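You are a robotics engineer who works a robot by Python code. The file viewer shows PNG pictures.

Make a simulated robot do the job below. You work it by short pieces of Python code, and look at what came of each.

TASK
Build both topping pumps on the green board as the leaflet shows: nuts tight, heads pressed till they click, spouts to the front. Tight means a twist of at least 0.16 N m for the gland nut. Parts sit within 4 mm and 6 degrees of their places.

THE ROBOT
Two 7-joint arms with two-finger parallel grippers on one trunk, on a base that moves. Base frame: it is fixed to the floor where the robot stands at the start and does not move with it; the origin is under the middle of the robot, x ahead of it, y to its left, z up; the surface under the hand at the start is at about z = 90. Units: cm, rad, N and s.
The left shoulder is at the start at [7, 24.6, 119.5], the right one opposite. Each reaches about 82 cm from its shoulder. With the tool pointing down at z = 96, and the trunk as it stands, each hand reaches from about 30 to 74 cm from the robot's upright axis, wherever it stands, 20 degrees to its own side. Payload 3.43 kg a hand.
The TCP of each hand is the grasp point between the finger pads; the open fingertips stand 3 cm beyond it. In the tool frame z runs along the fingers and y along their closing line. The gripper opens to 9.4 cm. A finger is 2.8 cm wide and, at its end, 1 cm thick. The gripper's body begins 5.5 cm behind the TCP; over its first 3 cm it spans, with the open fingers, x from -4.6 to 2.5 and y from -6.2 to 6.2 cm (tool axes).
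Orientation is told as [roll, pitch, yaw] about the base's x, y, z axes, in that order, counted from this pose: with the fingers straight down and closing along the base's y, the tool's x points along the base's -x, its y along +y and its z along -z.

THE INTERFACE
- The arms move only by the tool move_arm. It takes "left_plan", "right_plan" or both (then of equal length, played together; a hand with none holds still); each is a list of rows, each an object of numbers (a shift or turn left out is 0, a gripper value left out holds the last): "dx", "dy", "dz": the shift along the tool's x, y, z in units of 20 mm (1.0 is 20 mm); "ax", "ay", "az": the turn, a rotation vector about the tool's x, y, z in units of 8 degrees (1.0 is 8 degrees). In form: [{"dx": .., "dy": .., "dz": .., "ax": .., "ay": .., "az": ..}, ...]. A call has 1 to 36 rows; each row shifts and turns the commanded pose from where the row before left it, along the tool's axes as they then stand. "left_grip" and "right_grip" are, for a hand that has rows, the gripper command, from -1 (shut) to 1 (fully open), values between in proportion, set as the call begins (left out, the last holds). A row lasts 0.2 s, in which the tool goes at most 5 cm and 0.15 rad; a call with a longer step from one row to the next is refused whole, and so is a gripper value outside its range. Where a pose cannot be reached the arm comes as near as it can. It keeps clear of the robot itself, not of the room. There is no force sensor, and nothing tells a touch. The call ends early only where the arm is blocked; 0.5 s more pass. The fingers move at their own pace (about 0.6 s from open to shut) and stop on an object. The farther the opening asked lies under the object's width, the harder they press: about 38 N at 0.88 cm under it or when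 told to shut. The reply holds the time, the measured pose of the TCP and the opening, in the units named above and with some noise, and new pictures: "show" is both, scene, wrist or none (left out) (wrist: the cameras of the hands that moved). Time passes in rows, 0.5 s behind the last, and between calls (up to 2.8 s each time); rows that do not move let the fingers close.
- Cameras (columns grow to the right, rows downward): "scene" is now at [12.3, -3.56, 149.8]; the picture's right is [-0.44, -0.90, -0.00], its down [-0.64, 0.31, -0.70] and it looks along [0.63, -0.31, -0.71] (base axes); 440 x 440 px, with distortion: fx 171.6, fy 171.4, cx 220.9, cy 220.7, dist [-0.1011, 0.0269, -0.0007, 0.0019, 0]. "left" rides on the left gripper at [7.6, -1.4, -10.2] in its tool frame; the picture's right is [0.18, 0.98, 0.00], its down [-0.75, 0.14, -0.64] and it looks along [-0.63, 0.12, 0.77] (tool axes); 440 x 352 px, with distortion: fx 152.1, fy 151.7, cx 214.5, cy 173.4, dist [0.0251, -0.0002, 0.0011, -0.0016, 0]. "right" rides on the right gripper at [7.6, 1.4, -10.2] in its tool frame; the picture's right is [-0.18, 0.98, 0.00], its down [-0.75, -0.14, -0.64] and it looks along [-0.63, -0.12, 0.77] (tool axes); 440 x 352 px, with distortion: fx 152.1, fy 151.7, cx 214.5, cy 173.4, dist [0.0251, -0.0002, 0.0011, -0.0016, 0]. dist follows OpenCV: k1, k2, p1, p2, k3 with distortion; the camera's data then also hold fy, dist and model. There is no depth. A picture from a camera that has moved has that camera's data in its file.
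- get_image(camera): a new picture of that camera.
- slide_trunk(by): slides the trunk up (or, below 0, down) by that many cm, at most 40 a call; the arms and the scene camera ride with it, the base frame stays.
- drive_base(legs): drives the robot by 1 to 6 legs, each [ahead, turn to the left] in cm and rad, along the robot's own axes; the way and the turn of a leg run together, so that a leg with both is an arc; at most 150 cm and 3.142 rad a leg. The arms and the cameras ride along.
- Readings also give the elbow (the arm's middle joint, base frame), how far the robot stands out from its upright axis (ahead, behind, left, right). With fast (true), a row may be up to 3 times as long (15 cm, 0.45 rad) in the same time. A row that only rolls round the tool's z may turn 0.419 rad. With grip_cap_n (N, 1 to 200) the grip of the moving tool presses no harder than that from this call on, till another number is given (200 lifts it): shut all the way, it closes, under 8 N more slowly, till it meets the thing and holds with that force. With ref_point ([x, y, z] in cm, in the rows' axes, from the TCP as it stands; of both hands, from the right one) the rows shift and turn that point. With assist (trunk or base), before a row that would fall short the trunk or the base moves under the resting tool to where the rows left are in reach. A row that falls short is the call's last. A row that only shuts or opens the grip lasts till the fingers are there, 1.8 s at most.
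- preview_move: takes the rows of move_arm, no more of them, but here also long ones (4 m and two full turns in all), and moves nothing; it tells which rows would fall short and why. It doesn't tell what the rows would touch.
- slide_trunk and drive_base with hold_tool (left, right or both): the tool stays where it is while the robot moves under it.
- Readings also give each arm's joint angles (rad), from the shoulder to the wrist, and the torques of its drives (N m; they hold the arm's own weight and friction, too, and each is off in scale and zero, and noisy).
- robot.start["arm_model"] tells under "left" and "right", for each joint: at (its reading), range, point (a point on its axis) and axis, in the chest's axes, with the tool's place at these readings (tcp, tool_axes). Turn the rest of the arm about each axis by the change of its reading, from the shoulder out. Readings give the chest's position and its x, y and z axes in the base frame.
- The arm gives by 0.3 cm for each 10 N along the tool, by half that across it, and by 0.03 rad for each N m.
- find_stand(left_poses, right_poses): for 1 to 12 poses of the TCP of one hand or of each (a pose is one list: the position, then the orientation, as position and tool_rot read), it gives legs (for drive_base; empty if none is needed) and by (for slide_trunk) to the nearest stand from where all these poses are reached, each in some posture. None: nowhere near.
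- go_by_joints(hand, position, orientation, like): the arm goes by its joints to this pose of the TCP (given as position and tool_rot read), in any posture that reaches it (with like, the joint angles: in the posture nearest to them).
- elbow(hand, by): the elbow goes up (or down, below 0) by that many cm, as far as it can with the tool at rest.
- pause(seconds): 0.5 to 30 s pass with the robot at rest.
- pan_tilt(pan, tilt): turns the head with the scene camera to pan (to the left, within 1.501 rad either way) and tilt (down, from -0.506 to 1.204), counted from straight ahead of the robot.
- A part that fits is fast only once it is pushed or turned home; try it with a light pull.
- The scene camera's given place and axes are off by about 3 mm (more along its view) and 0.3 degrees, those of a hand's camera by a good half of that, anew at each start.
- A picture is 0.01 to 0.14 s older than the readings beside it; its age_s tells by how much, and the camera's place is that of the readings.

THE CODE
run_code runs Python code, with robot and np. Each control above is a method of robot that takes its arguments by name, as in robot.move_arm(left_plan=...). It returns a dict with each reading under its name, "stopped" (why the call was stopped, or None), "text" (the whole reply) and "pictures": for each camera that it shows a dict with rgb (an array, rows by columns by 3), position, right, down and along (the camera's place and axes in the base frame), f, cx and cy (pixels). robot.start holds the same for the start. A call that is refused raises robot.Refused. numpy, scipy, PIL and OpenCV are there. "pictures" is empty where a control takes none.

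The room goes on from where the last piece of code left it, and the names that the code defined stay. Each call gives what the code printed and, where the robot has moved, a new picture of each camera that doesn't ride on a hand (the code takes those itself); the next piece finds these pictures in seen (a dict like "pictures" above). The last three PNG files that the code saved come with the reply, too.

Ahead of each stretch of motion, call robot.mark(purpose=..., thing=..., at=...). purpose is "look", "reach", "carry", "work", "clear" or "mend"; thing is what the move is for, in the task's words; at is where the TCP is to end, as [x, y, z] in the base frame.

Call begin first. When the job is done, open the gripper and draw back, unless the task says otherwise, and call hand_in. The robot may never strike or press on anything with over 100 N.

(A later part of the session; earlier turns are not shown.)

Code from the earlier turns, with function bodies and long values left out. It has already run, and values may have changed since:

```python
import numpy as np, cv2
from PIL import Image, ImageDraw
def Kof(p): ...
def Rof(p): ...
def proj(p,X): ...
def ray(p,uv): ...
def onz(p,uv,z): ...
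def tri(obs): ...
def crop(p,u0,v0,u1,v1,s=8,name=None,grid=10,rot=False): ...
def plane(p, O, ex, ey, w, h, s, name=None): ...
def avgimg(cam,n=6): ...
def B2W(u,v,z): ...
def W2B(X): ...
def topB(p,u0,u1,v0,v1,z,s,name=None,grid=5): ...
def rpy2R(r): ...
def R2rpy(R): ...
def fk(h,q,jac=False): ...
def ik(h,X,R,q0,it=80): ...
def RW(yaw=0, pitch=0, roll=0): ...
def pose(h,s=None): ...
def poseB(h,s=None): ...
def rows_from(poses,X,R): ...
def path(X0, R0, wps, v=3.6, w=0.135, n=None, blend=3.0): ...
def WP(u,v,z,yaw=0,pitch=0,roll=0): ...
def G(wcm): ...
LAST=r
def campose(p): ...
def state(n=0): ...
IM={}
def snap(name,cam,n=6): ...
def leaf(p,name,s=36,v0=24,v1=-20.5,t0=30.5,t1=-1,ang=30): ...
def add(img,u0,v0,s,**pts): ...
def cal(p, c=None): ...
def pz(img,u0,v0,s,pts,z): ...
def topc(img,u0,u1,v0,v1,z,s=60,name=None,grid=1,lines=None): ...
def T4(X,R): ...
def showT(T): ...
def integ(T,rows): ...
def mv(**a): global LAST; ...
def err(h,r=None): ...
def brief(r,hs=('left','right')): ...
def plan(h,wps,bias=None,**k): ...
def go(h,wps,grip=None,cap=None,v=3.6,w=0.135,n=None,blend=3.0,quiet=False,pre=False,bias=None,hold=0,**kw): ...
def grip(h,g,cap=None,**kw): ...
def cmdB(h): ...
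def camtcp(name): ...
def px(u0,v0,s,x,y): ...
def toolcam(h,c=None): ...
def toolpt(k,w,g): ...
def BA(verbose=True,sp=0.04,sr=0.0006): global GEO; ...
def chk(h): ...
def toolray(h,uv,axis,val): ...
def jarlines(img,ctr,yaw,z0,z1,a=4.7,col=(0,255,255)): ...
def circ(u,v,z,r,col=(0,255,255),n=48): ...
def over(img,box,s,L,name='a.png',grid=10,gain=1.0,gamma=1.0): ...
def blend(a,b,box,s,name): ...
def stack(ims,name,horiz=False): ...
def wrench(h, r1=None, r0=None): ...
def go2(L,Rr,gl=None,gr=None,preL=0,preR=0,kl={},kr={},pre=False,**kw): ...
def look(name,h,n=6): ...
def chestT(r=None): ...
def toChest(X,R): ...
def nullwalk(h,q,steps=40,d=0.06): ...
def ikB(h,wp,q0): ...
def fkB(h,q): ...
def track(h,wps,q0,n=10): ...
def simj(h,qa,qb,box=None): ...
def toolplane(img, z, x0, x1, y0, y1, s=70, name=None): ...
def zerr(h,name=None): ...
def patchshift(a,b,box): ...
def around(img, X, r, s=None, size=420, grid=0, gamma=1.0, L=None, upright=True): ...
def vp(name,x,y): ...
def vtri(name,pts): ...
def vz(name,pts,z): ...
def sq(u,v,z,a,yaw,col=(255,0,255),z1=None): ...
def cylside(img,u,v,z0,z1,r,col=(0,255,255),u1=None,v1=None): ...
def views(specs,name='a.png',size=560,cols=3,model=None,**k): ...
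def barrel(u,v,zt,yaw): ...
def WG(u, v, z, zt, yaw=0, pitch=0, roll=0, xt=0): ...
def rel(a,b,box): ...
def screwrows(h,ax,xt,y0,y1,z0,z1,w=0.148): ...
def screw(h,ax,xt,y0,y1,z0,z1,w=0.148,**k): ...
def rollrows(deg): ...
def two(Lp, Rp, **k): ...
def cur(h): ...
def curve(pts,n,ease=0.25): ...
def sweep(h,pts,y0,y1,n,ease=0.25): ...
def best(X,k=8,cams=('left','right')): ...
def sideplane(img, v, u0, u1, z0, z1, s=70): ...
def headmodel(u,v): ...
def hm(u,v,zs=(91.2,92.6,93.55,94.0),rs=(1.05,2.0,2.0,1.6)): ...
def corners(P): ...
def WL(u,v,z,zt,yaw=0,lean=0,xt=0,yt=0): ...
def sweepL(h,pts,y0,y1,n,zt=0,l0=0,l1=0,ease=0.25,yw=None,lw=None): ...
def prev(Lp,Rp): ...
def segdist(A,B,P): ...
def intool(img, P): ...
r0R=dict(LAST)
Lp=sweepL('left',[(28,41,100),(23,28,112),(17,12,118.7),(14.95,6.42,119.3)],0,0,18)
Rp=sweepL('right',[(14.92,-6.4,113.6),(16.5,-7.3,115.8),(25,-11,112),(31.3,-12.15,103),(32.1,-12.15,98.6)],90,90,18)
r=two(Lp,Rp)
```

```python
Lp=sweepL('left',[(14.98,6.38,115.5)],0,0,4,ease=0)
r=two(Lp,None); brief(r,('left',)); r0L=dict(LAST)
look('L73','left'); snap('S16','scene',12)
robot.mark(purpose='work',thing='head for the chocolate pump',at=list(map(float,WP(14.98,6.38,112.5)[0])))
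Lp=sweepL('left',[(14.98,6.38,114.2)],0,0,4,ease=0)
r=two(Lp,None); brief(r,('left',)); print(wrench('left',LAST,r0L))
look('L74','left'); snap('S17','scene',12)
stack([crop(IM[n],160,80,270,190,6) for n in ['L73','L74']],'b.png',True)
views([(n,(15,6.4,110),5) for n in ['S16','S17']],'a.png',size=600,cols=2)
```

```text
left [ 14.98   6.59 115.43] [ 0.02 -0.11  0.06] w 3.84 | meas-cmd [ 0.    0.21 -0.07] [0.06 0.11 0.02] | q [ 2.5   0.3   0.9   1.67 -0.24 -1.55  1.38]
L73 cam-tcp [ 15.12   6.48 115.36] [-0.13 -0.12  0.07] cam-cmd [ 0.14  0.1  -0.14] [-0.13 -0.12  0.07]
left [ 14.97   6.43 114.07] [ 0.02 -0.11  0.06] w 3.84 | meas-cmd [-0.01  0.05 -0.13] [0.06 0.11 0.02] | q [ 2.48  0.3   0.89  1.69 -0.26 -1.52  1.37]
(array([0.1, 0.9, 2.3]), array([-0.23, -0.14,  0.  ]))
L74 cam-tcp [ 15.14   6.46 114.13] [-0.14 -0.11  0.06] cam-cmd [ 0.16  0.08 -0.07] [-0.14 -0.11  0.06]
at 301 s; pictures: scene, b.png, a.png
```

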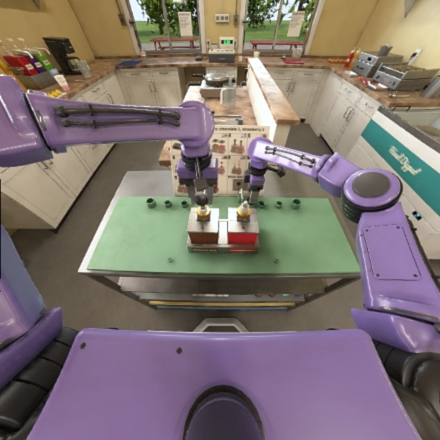

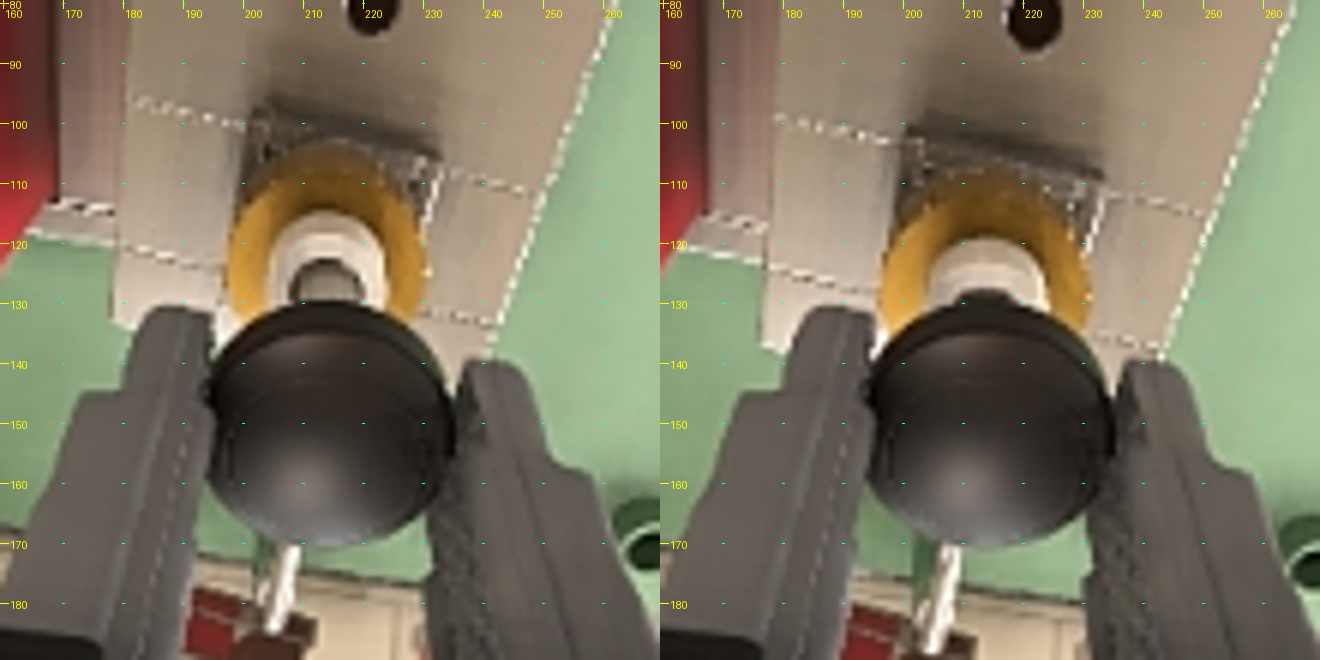

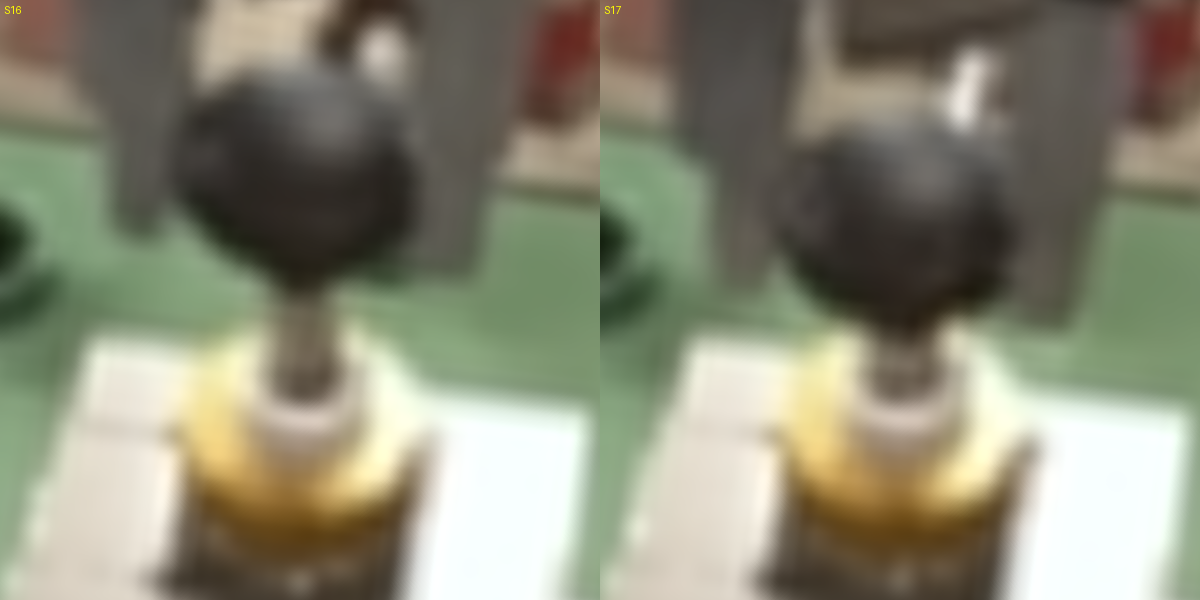

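```python
z=114.2; LOG=[]
for dz in (0.5,0.4,0.4,0.4,0.4,0.3):
    z-=dz
    r=two([WP(14.96,6.39,z+dz/2),WP(14.96,6.39,z)],None)
    f=wrench('left',LAST,r0L)[0]; e=err('left')[0]; LOG.append((z,f,e))
    print('%.2f'%z,f,np.round(e,2),r['left_joint torques'],r['left_gripper_width'],r['stopped'])
    if f[2]>20 or e[2]>0.6 or r['stopped']: break
look('L75','left'); snap('S18','scene',12)
stack([crop(IM[n],160,80,270,190,6) for n in ['L74','L75']],'b.png',True)
views([(n,(15,6.4,110),5) for n in ['S17','S18']],'a.png',size=600,cols=2)
```

```text
113.70 [ 0.7  2.  10.1] [0.06 0.06 0.31] [10.38, 0.53, 2.64, -2.19, 0.15, 0.06, 0.21] 3.84 None
113.30 [ 1.1  2.3 17.6] [0.03 0.05 0.7 ] [7.32, -0.3, 1.51, -0.39, 0.18, 0.32, 0.16] 3.84 None
L75 cam-tcp [ 14.87   6.41 114.08] [0.01 0.29 0.09] cam-cmd [-0.09  0.02  0.78] [0.01 0.29 0.09]
at 303 s; pictures: scene, b.png, a.png
```

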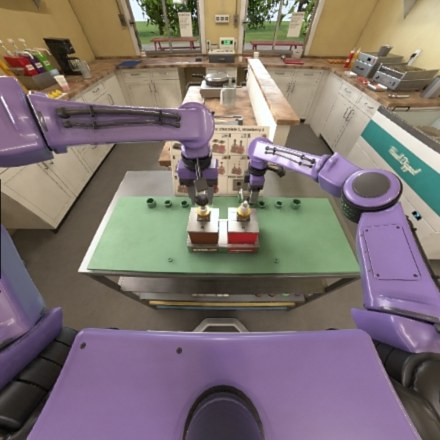

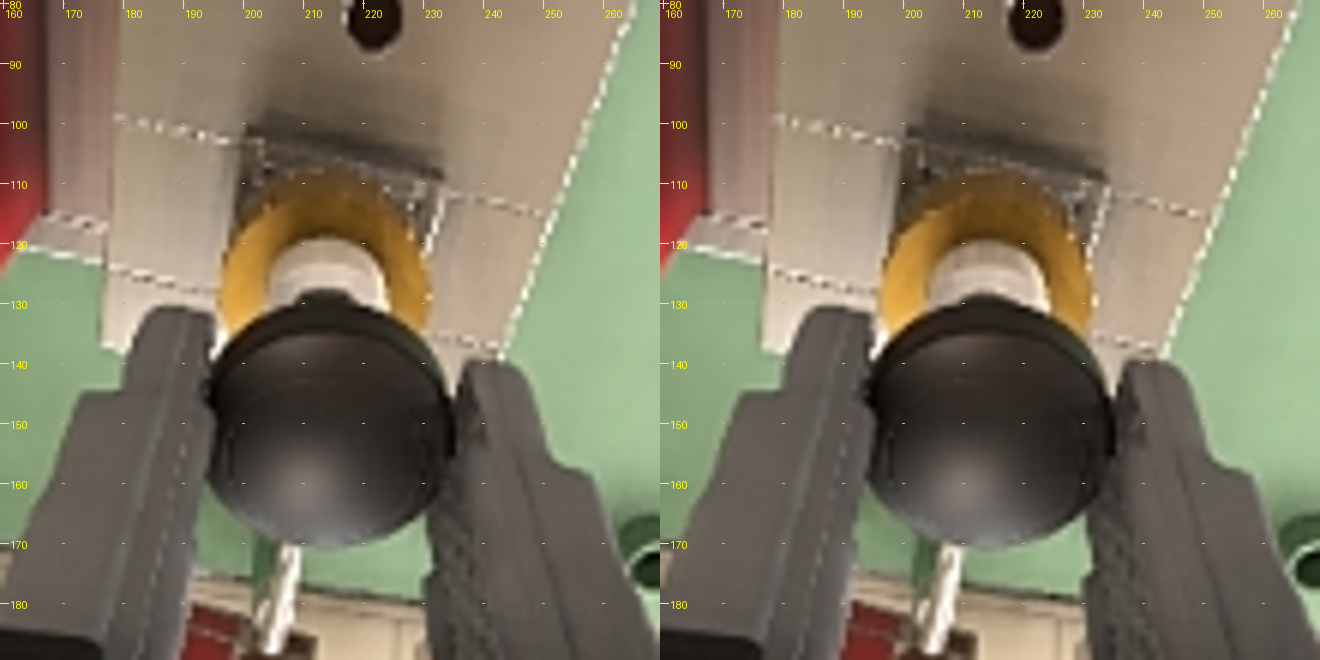

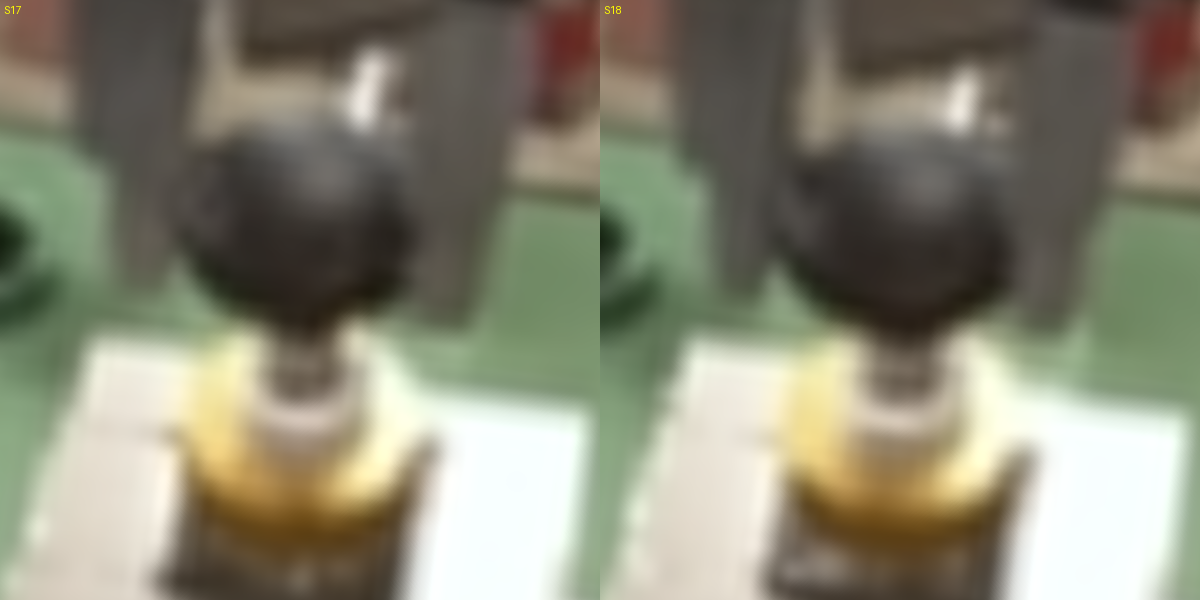

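```python
z-=0.45
r=two([WP(14.96,6.39,z+0.22),WP(14.96,6.39,z)],None)
f=wrench('left',LAST,r0L)[0]; e=err('left')[0]
print('%.2f'%z,f,np.round(e,2),r['left_joint torques'],r['left_gripper_width'],r['stopped'])
look('L76','left')
for a,b in (('L73','L74'),('L74','L75'),('L75','L76')):
    print(a,b,'nut',patchshift(a,b,(196,98,234,124)),'head',patchshift(a,b,(198,132,230,175)))
stack([crop(IM[n],170,90,260,180,6) for n in ['L74','L75','L76']],'b.png',True)
```

```text
112.85 [-0.1  4.  27.5] [0.07 0.05 1.19] [2.82, -1.91, -0.34, 1.99, 0.37, 0.44, 0.15] 3.84 None
L76 cam-tcp [ 14.87   6.48 114.13] [-0.09  0.42  0.1 ] cam-cmd [-0.09  0.09  1.28] [-0.09  0.42  0.1 ]
L73 L74 nut (array([-0.13,  3.82], dtype=float32), 0.96) head (array([ 0.1 , -0.21], dtype=float32), 0.986)
L74 L75 nut (array([0.36, 0.44], dtype=float32), 0.83) head (array([0.06, 0.  ], dtype=float32), 0.999)
L75 L76 nut (array([0.  , 0.13], dtype=float32), 0.98) head (array([0.01, 0.02], dtype=float32), 1.0)
at 303 s; pictures: scene, b.png
```

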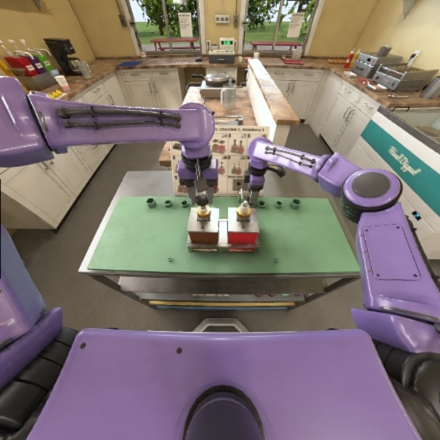

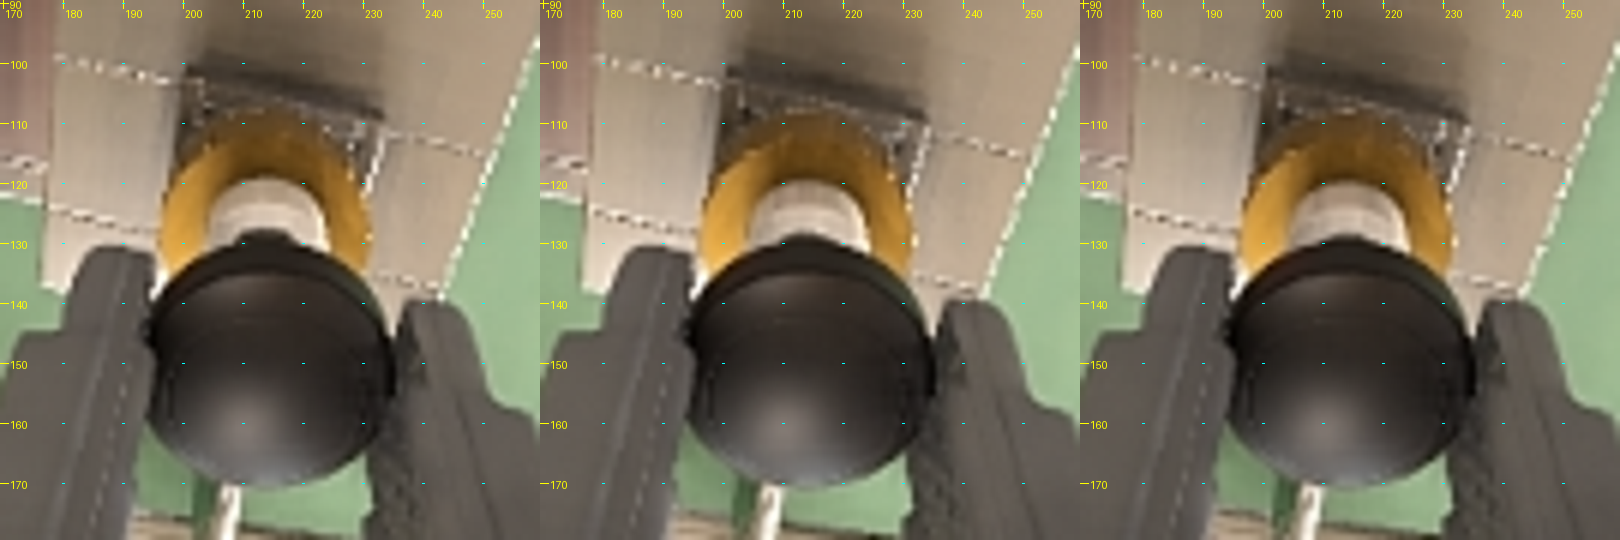

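```python
r=two([WP(14.96,6.39,113.5),WP(14.96,6.39,114.1),WP(14.96,6.39,114.3),WP(14.96,6.39,114.5)],None)
f=wrench('left',LAST,r0L)[0]; e=err('left')[0]
print(f,np.round(e,2),r['left_joint torques'],r['left_gripper_width'],r['stopped'])
look('L77','left')
for a,b in (('L75','L77'),('L74','L77')):
    print(a,b,'nut',patchshift(a,b,(200,108,228,122)),'lidhole',patchshift(a,b,(210,72,232,92)),'head',patchshift(a,b,(198,132,230,175)),'board',patchshift(a,b,(255,130,330,190)))
stack([crop(IM[n],170,70,260,180,6) for n in ['L74','L76','L77']],'b.png',True)
```

```text
[-1.4  1.4 -2.8] [-0.1   0.07 -0.09] [14.51, 3.27, 5.27, -5.84, -0.03, -0.12, 0.22] 3.84 None
L77 cam-tcp [ 15.02   6.5  114.33] [-0.03 -0.15  0.08] cam-cmd [ 0.06  0.11 -0.17] [-0.03 -0.15  0.08]
L75 L77 nut (array([-0.33, -1.08], dtype=float32), 0.925) lidhole (array([-0.54, -0.69], dtype=float32), 0.993) head (array([-0.11, -0.03], dtype=float32), 0.998) board (array([-0.52, -0.27], dtype=float32), 0.976)
L74 L77 nut (array([-0.06, -0.41], dtype=float32), 0.913) lidhole (array([-0.24, -0.63], dtype=float32), 0.983) head (array([-0.06, -0.01], dtype=float32), 0.999) board (array([-0.31, -0.4 ], dtype=float32), 0.97)
at 305 s; pictures: scene, b.png
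```

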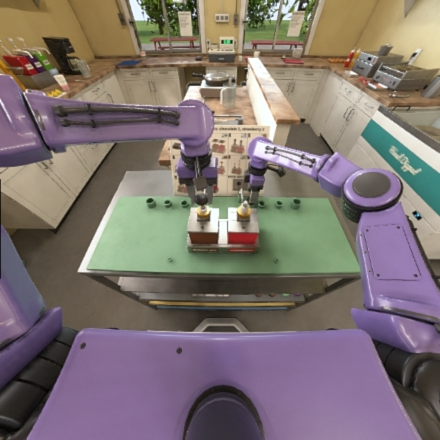

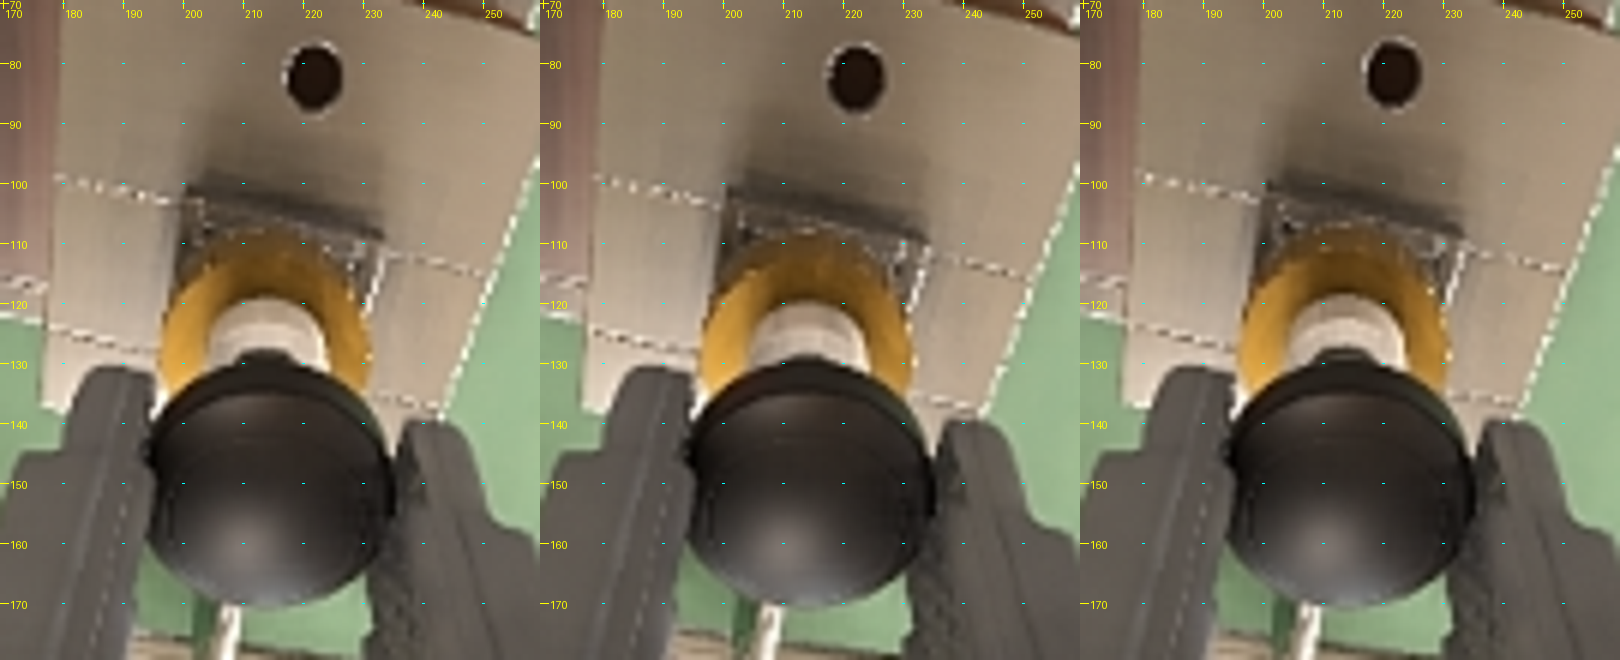

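```python
print(best((30.8,17,97),10))
stack([sideplane('L32',17.0,27,35,90,106,50),sideplane('R27',-16.9,27,35,90,106,50),sideplane('L19',17.0,27,35,90,106,50),sideplane('R14',-16.9,27,35,90,106,50)],'a.png',True)
views([(n,X,7) for n,X in (('L32',(30.8,17,97)),('R27',(30.8,-16.9,97)),('L20',(30.8,17,97)),('R15',(30.8,-16.9,97)))],'b.png',size=420,cols=4)
```

```text
[(15.5, 'L39', 211, 145), (15.6, 'L38', 211, 145), (17.6, 'L32', 138, 127), (17.6, 'L33', 138, 127), (21.3, 'L64', 409, 209), (21.4, 'L65', 408, 209), (22.6, 'L63', 377, 184), (23.4, 'L28', 412, 219), (23.4, 'L29', 412, 219), (24.8, 'L27', 382, 184)]
at 305 s; pictures: a.png, b.png
```

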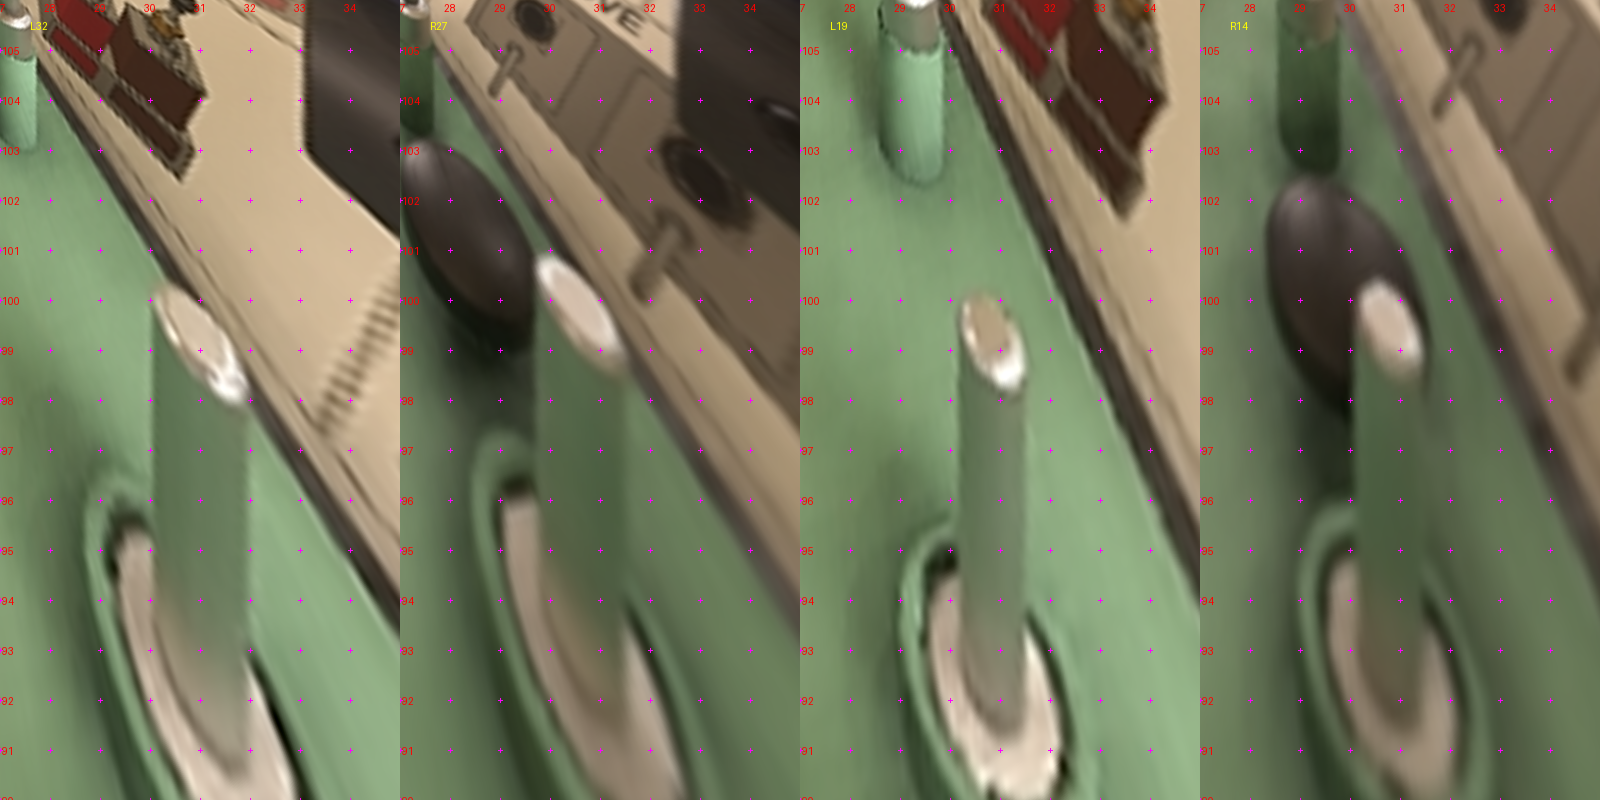

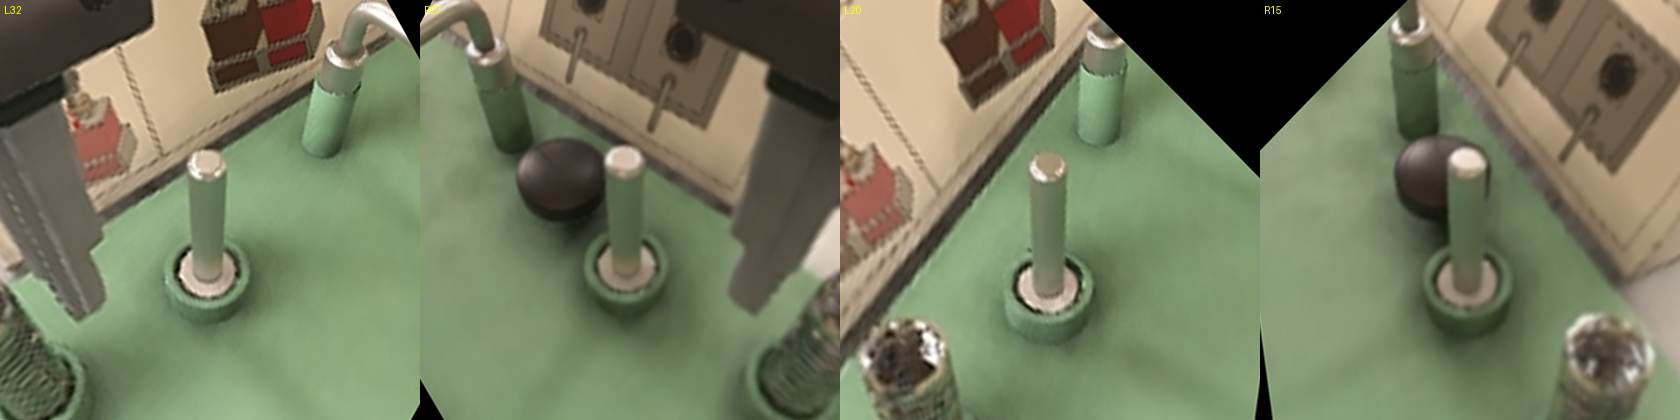

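```python
def leaf(img,v0,v1,s0,s1,s=60,u0=36.1,z0=91.3,ang=31):
    a=np.radians(ang); eu=B2W(1,0,0)-B2W(0,0,0); ev=B2W(0,1,0)-B2W(0,0,0); up=eu*np.sin(a)+np.array([0,0,np.cos(a)])
    O=B2W(u0,v1,z0)+up*s1
    return plane(cal(img),O,-ev,-up,v1-v0,s1-s0,s)
c=best((40,4,97.5),12); print(c)
ims=[leaf(n,-1,12,1,13,55) for n in ['L51','L53','L54','L49','L50','L61']]
o=Image.new('RGB',(ims[0].width*3,ims[0].height*2))
for i,im in enumerate(ims): o.paste(im,((i%3)*im.width,(i//3)*im.height))
o.save('a.png')
```

```text
[(23.5, 'L3', 245, 73), (24.3, 'L38', 96, 194), (24.3, 'L39', 96, 194), (28.4, 'R33', 401, 184), (28.4, 'R34', 402, 184), (29.2, 'L32', 38, 179), (29.2, 'L33', 38, 179), (33.1, 'L50', 11, 75), (33.1, 'L51', 12, 73), (33.3, 'L49', 14, 77), (33.4, 'R54', 46, 251), (33.5, 'R53', 48, 250)]
at 305 s; pictures: none, as the robot has not moved
```

View /tmp/a.png

```text
The path /tmp/a.png does not exist. Please provide a valid path.
```

```python
ims=[leaf(n,-2,12,1,14,50) for n in ['L3','L38','L60','L53','L55','L62']]
o=Image.new('RGB',(ims[0].width*3,ims[0].height*2))
for i,im in enumerate(ims): o.paste(im,((i%3)*im.width,(i//3)*im.height))
o.resize((o.width*4//5,o.height*4//5)).save('lf.png')
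```

```text
at 305 s; pictures: lf.png
```

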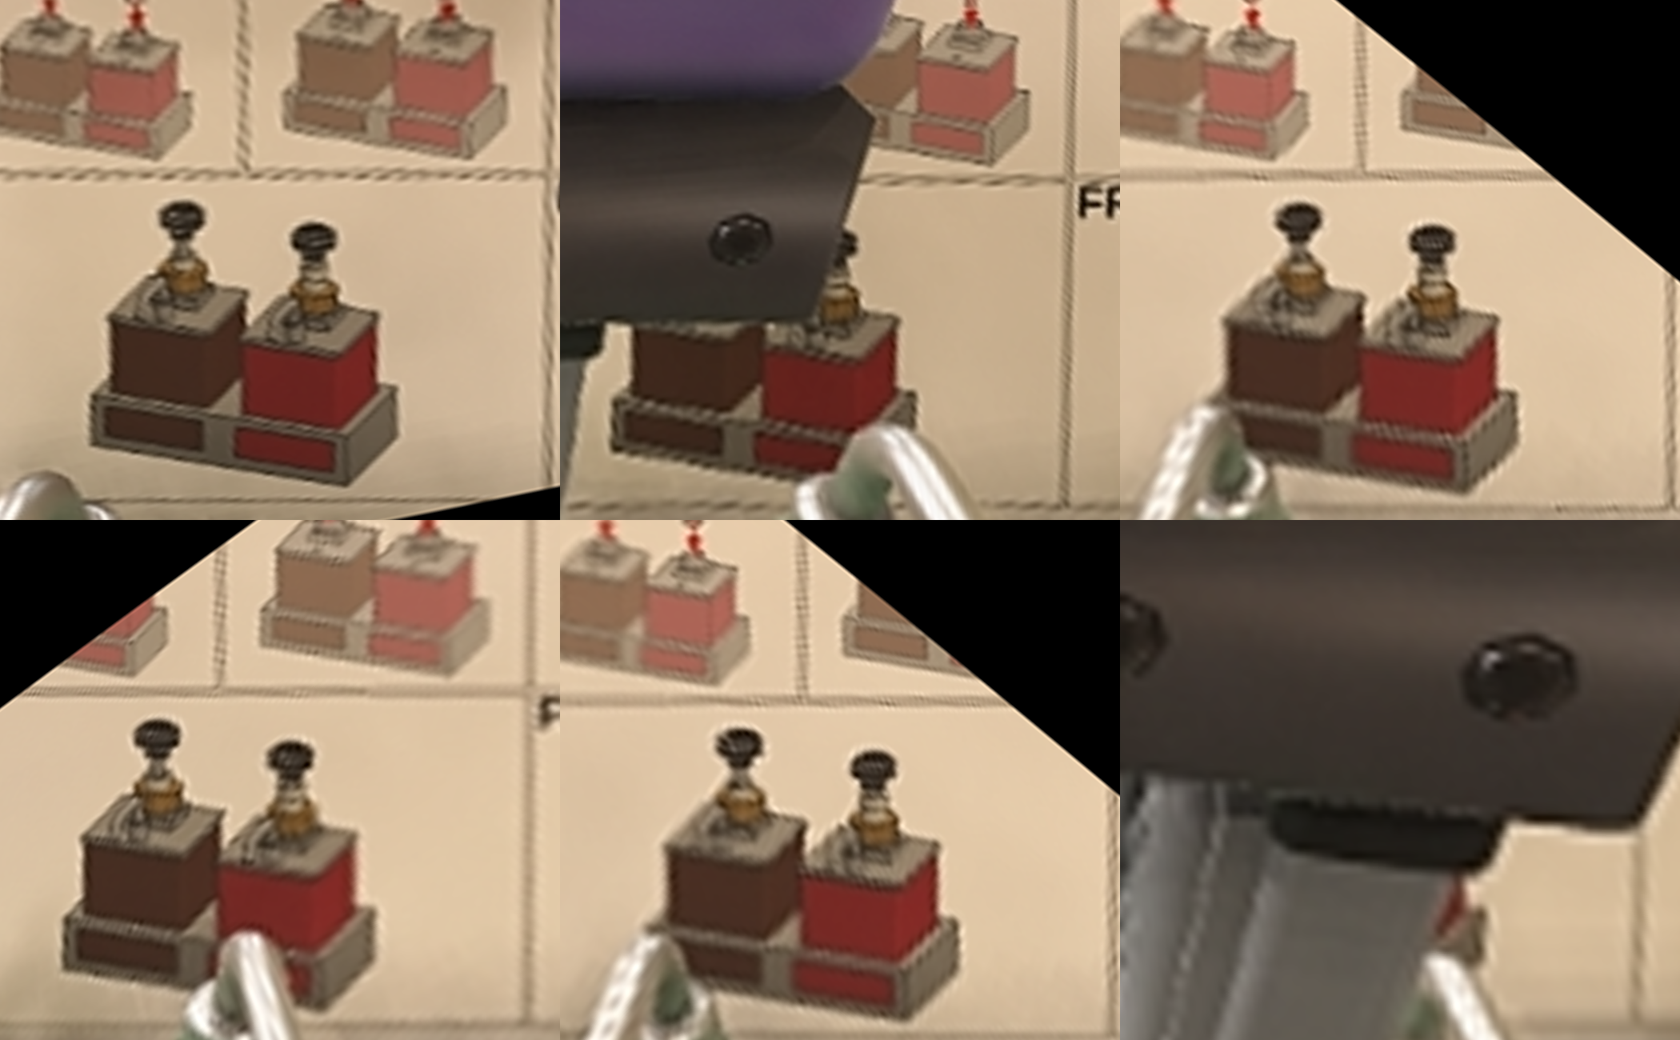

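```python
r=two([WP(14.95,6.39,z_) for z_ in (115.0,115.5,116.0,116.4)],None)
f=wrench('left',LAST,r0L)[0]; e=err('left')[0]
print(f,np.round(e,2),r['left_joint torques'],r['left_gripper_width'],r['stopped'])
look('L78','left'); snap('S19','scene',16)
stack([crop(IM[n],170,70,260,180,6) for n in ['L73','L77','L78']],'b.png',True)
views([(n,(15,6.4,110),5) for n in ['S16','S19']],'c.png',size=600,cols=2)
```

```text
[-2.7  2.3 -3. ] [ 0.03  0.05 -0.16] [15.16, 2.49, 4.85, -6.04, 0.0, -0.12, 0.2] 3.84 None
L78 cam-tcp [ 15.02   6.47 116.39] [-0.08 -0.17  0.17] cam-cmd [ 0.07  0.08 -0.01] [-0.08 -0.17  0.17]
at 306 s; pictures: scene, b.png, c.png
```

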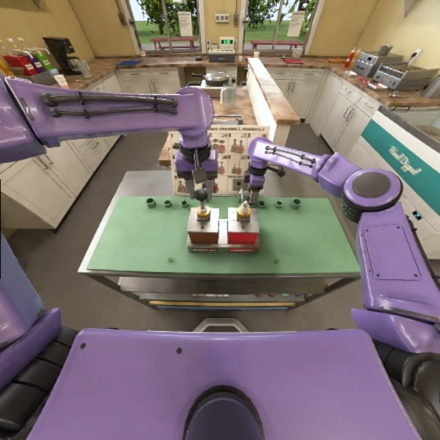

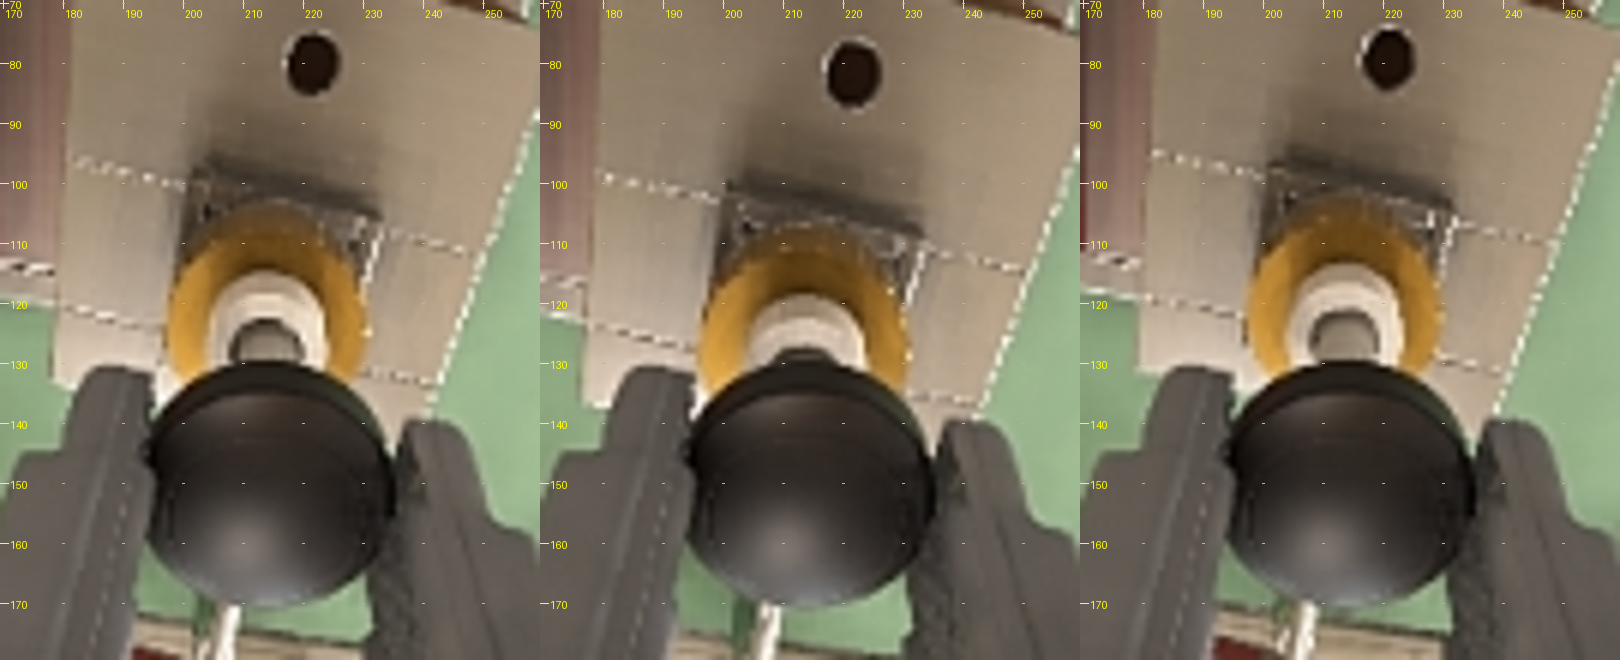

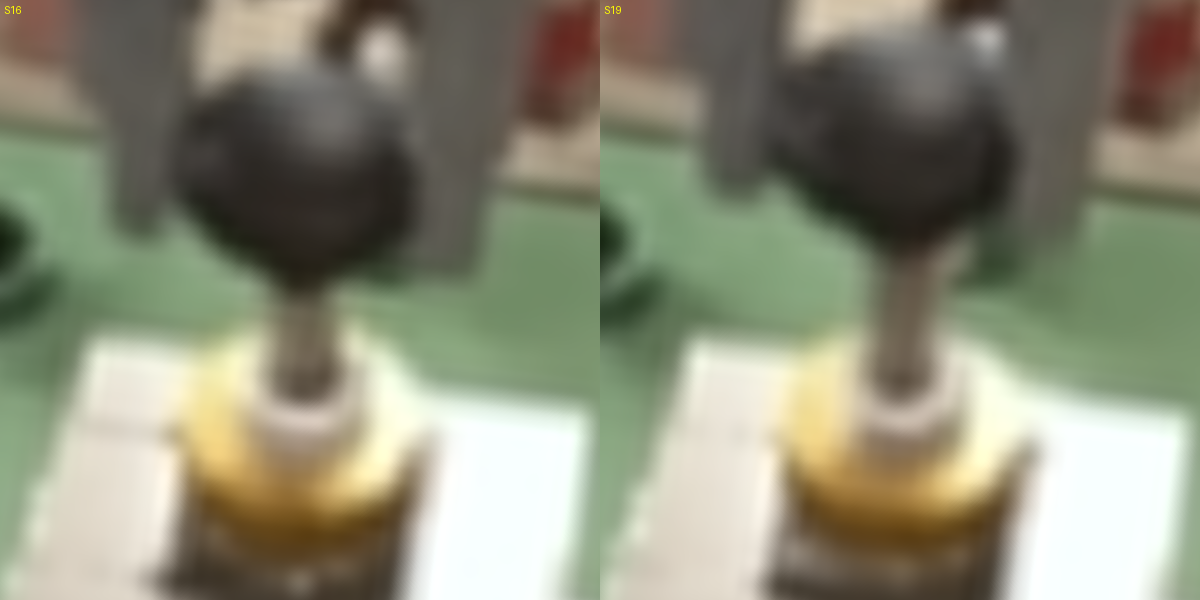

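```python
r1=dict(LAST)
r=two([WP(14.95,6.39,z_) for z_ in (116.7,117.0)],None)
f=wrench('left',LAST,r1)[0]; e=err('left')[0]
print(f,np.round(e,2),r['left_joint torques'],r['left_gripper_width'],r['stopped'])
look('L79','left'); snap('S20','scene',16)
for a,b in (('L78','L79'),):
    print(a,b,'nut',patchshift(a,b,(200,102,228,120)),'lidhole',patchshift(a,b,(210,70,232,90)),'head',patchshift(a,b,(198,132,230,175)),'board',patchshift(a,b,(255,130,330,190)))
stack([crop(IM[n],170,70,260,180,6) for n in ['L78','L79']],'b.png',True)
views([(n,(15,6.4,108),7) for n in ['S19','S20']],'c.png',size=600,cols=2)
```

```text
[ 0.3 -0.4 -2. ] [ 0.12  0.21 -0.27] [16.39, 2.96, 5.44, -6.79, -0.23, 0.01, 0.18] 3.84 None
L79 cam-tcp [ 15.11   6.48 116.81] [-0.06 -0.15  0.12] cam-cmd [ 0.16  0.09 -0.19] [-0.06 -0.15  0.12]
L78 L79 nut (array([ 0.2 , -0.81], dtype=float32), 0.987) lidhole (array([-0.02, -1.04], dtype=float32), 0.996) head (array([ 0.02, -0.27], dtype=float32), 0.986) board (array([-0.59, -1.03], dtype=float32), 0.998)
at 307 s; pictures: scene, b.png, c.png
```

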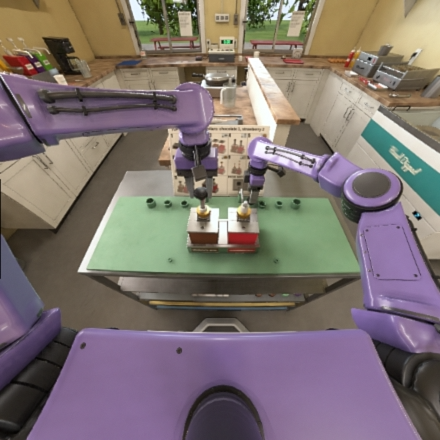

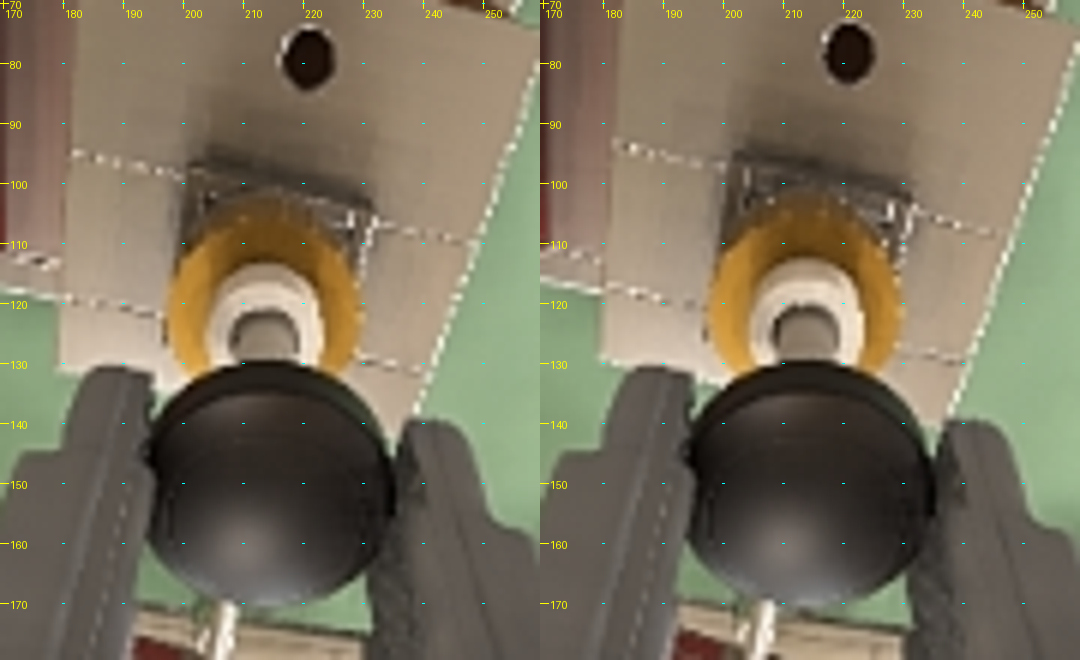

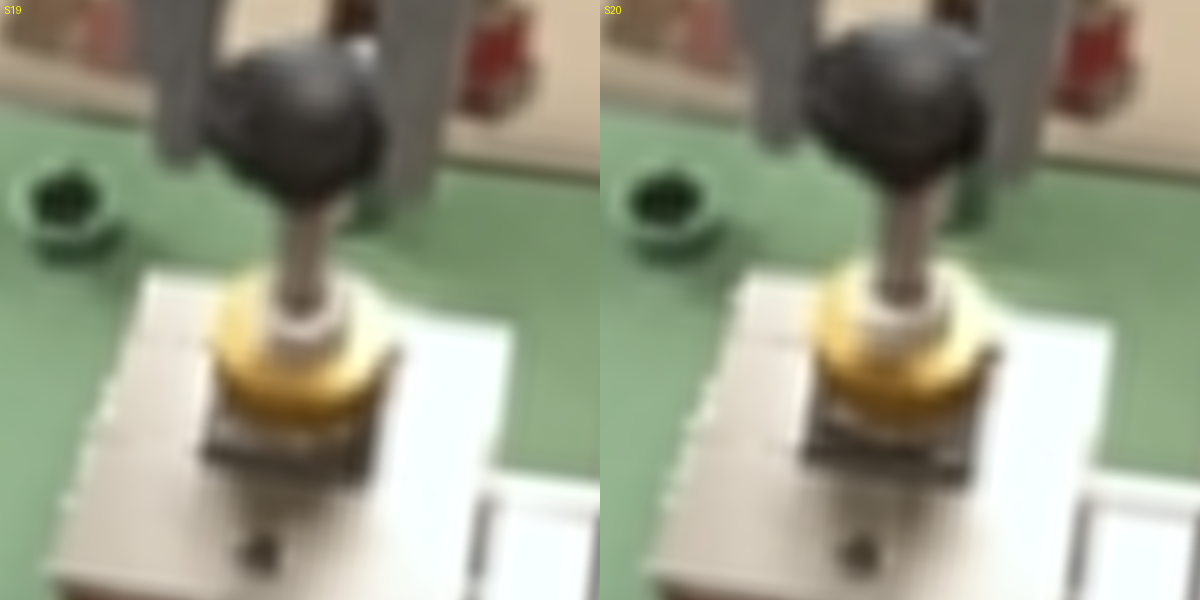

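```python
r=two([WP(14.95,6.39,z_) for z_ in (116.6,116.0,115.2,114.5,114.1,113.9)],None)
f=wrench('left',LAST,r0L)[0]; e=err('left')[0]
print(f,np.round(e,2),r['left_joint torques'],r['left_gripper_width'],r['stopped'])
look('L80','left'); snap('S21','scene',16)
for a,b in (('L75','L80'),):
    print(a,b,'nut',patchshift(a,b,(200,108,228,122)),'lidhole',patchshift(a,b,(210,72,232,92)),'head',patchshift(a,b,(198,132,230,175)),'board',patchshift(a,b,(255,130,330,190)))
stack([crop(IM[n],170,70,260,180,6) for n in ['L75','L80']],'b.png',True)
topc('L80',8,13,4,9,103.83,120,'c.png')
```

```text
[ 2.3 -1.   4. ] [-0.07  0.22  0.18] [13.01, 2.39, 3.78, -3.69, 0.09, 0.1, 0.2] 3.84 None
L80 cam-tcp [ 14.9    6.44 113.98] [-0.04  0.1   0.06] cam-cmd [-0.05  0.05  0.08] [-0.04  0.1   0.06]
L75 L80 nut (array([-0.05,  0.1 ], dtype=float32), 0.94) lidhole (array([-0.32, -0.01], dtype=float32), 0.966) head (array([-0.06,  0.01], dtype=float32), 1.0) board (array([-0.06,  0.06], dtype=float32), 0.998)
at 308 s; pictures: scene, b.png, c.png
```

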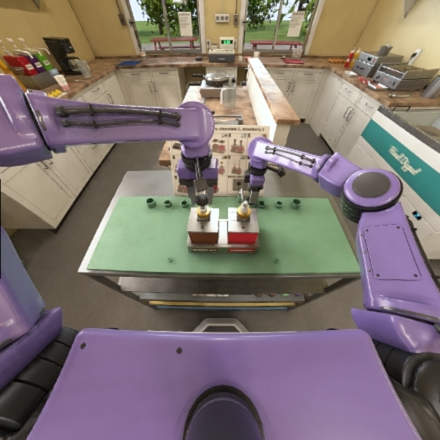

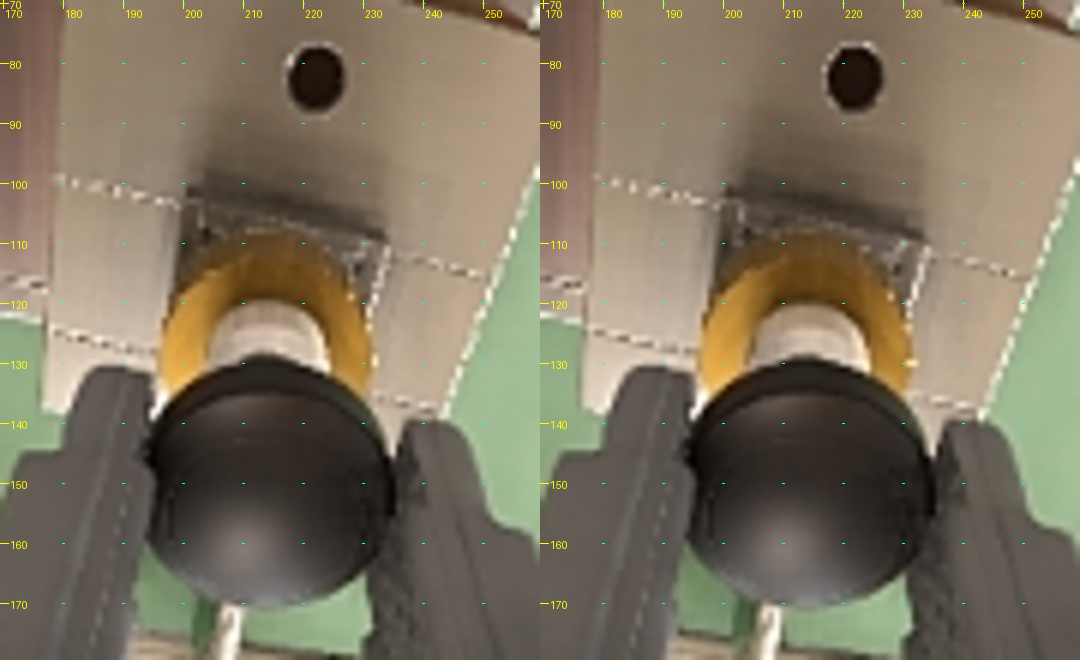

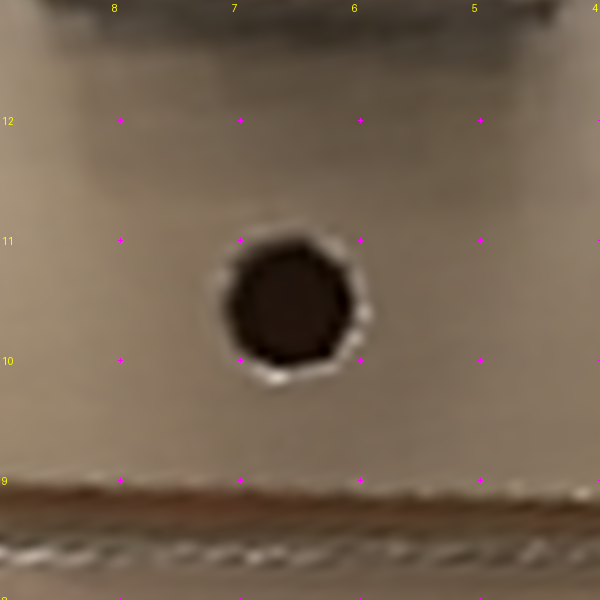

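```python
robot.mark(purpose='reach',thing='head for the strawberry pump, and left spout',at=list(map(float,WP(32.05,-12.15,95.5)[0])))
Lp=[cur('left')]*2+sweepL('left',[(14.95,6.39,115.6),(17,6.5,117.2),(25,7.1,114),(31.8,7.55,107.5),(32.85,7.58,104.4)],0,0,12)
Rp=[cur('right')]*8+sweepL('right',[(32.07,-12.17,95.52)],90,90,6)
for P in Lp: print(np.round(W2B(P[0]),1),end=' ')
prev(Lp,Rp)
r=two(Lp,Rp,left_grip=G(5.2),right_grip=G(5.1)); brief(r)
look('L81','left'); look('R65','right')
stack([topc('L81',26,36,3,12,99.45,70),topc('L81',26,36,3,12,97.1,70)],'a.png',True)
stack([crop(IM[n],150,70,280,200,5) for n in ['L81','R65']],'b.png',True)
toolplane('R65',1.8,-3,3,-3,3,120,'c.png')
```

```text
[ 15.    6.4 113.9] [ 15.    6.4 113.9] [ 15.    6.4 115.5] [ 16.1   6.4 116.9] [ 17.9   6.6 117.1] [ 20.1   6.7 116.5] [ 22.5   6.9 115.4] [ 24.9   7.1 114.1] [ 27.1   7.2 112.6] [ 29.1   7.4 110.9] [ 30.7   7.5 109.2] [ 31.8   7.5 107.6] [ 32.4   7.6 106. ] [ 32.8   7.6 104.4] left 14 max step 2.73 cm 0.000 rad
right 14 max step 0.62 cm 0.000 rad
every row is in reach
left [ 32.78   7.59 104.23] [ 0.02  0.06 -0.06] w 5.22 | meas-cmd [-0.07  0.01 -0.17] [-0.06 -0.06  0.02] | q [ 1.92 -0.    0.84  0.76 -0.3  -1.66  1.04]
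right [ 32.13 -12.04  95.5 ] [90.03 -0.06  0.06] w 5.11 | meas-cmd [ 0.06  0.13 -0.02] [0.06 0.06 0.03] | q [ 1.78  0.23  0.96  0.98 -0.64 -1.48 -0.54]
L81 cam-tcp [ 33.02   7.65 104.23] [-0.06 -0.09  0.05] cam-cmd [ 0.17  0.07 -0.17] [-0.06 -0.09  0.05]
R65 cam-tcp [ 31.92 -12.16  95.56] [90.16 -0.09  0.23] cam-cmd [-0.15  0.01  0.04] [ 0.16 -0.09  0.23]
at 312 s; pictures: scene, a.png, b.png, c.png
```

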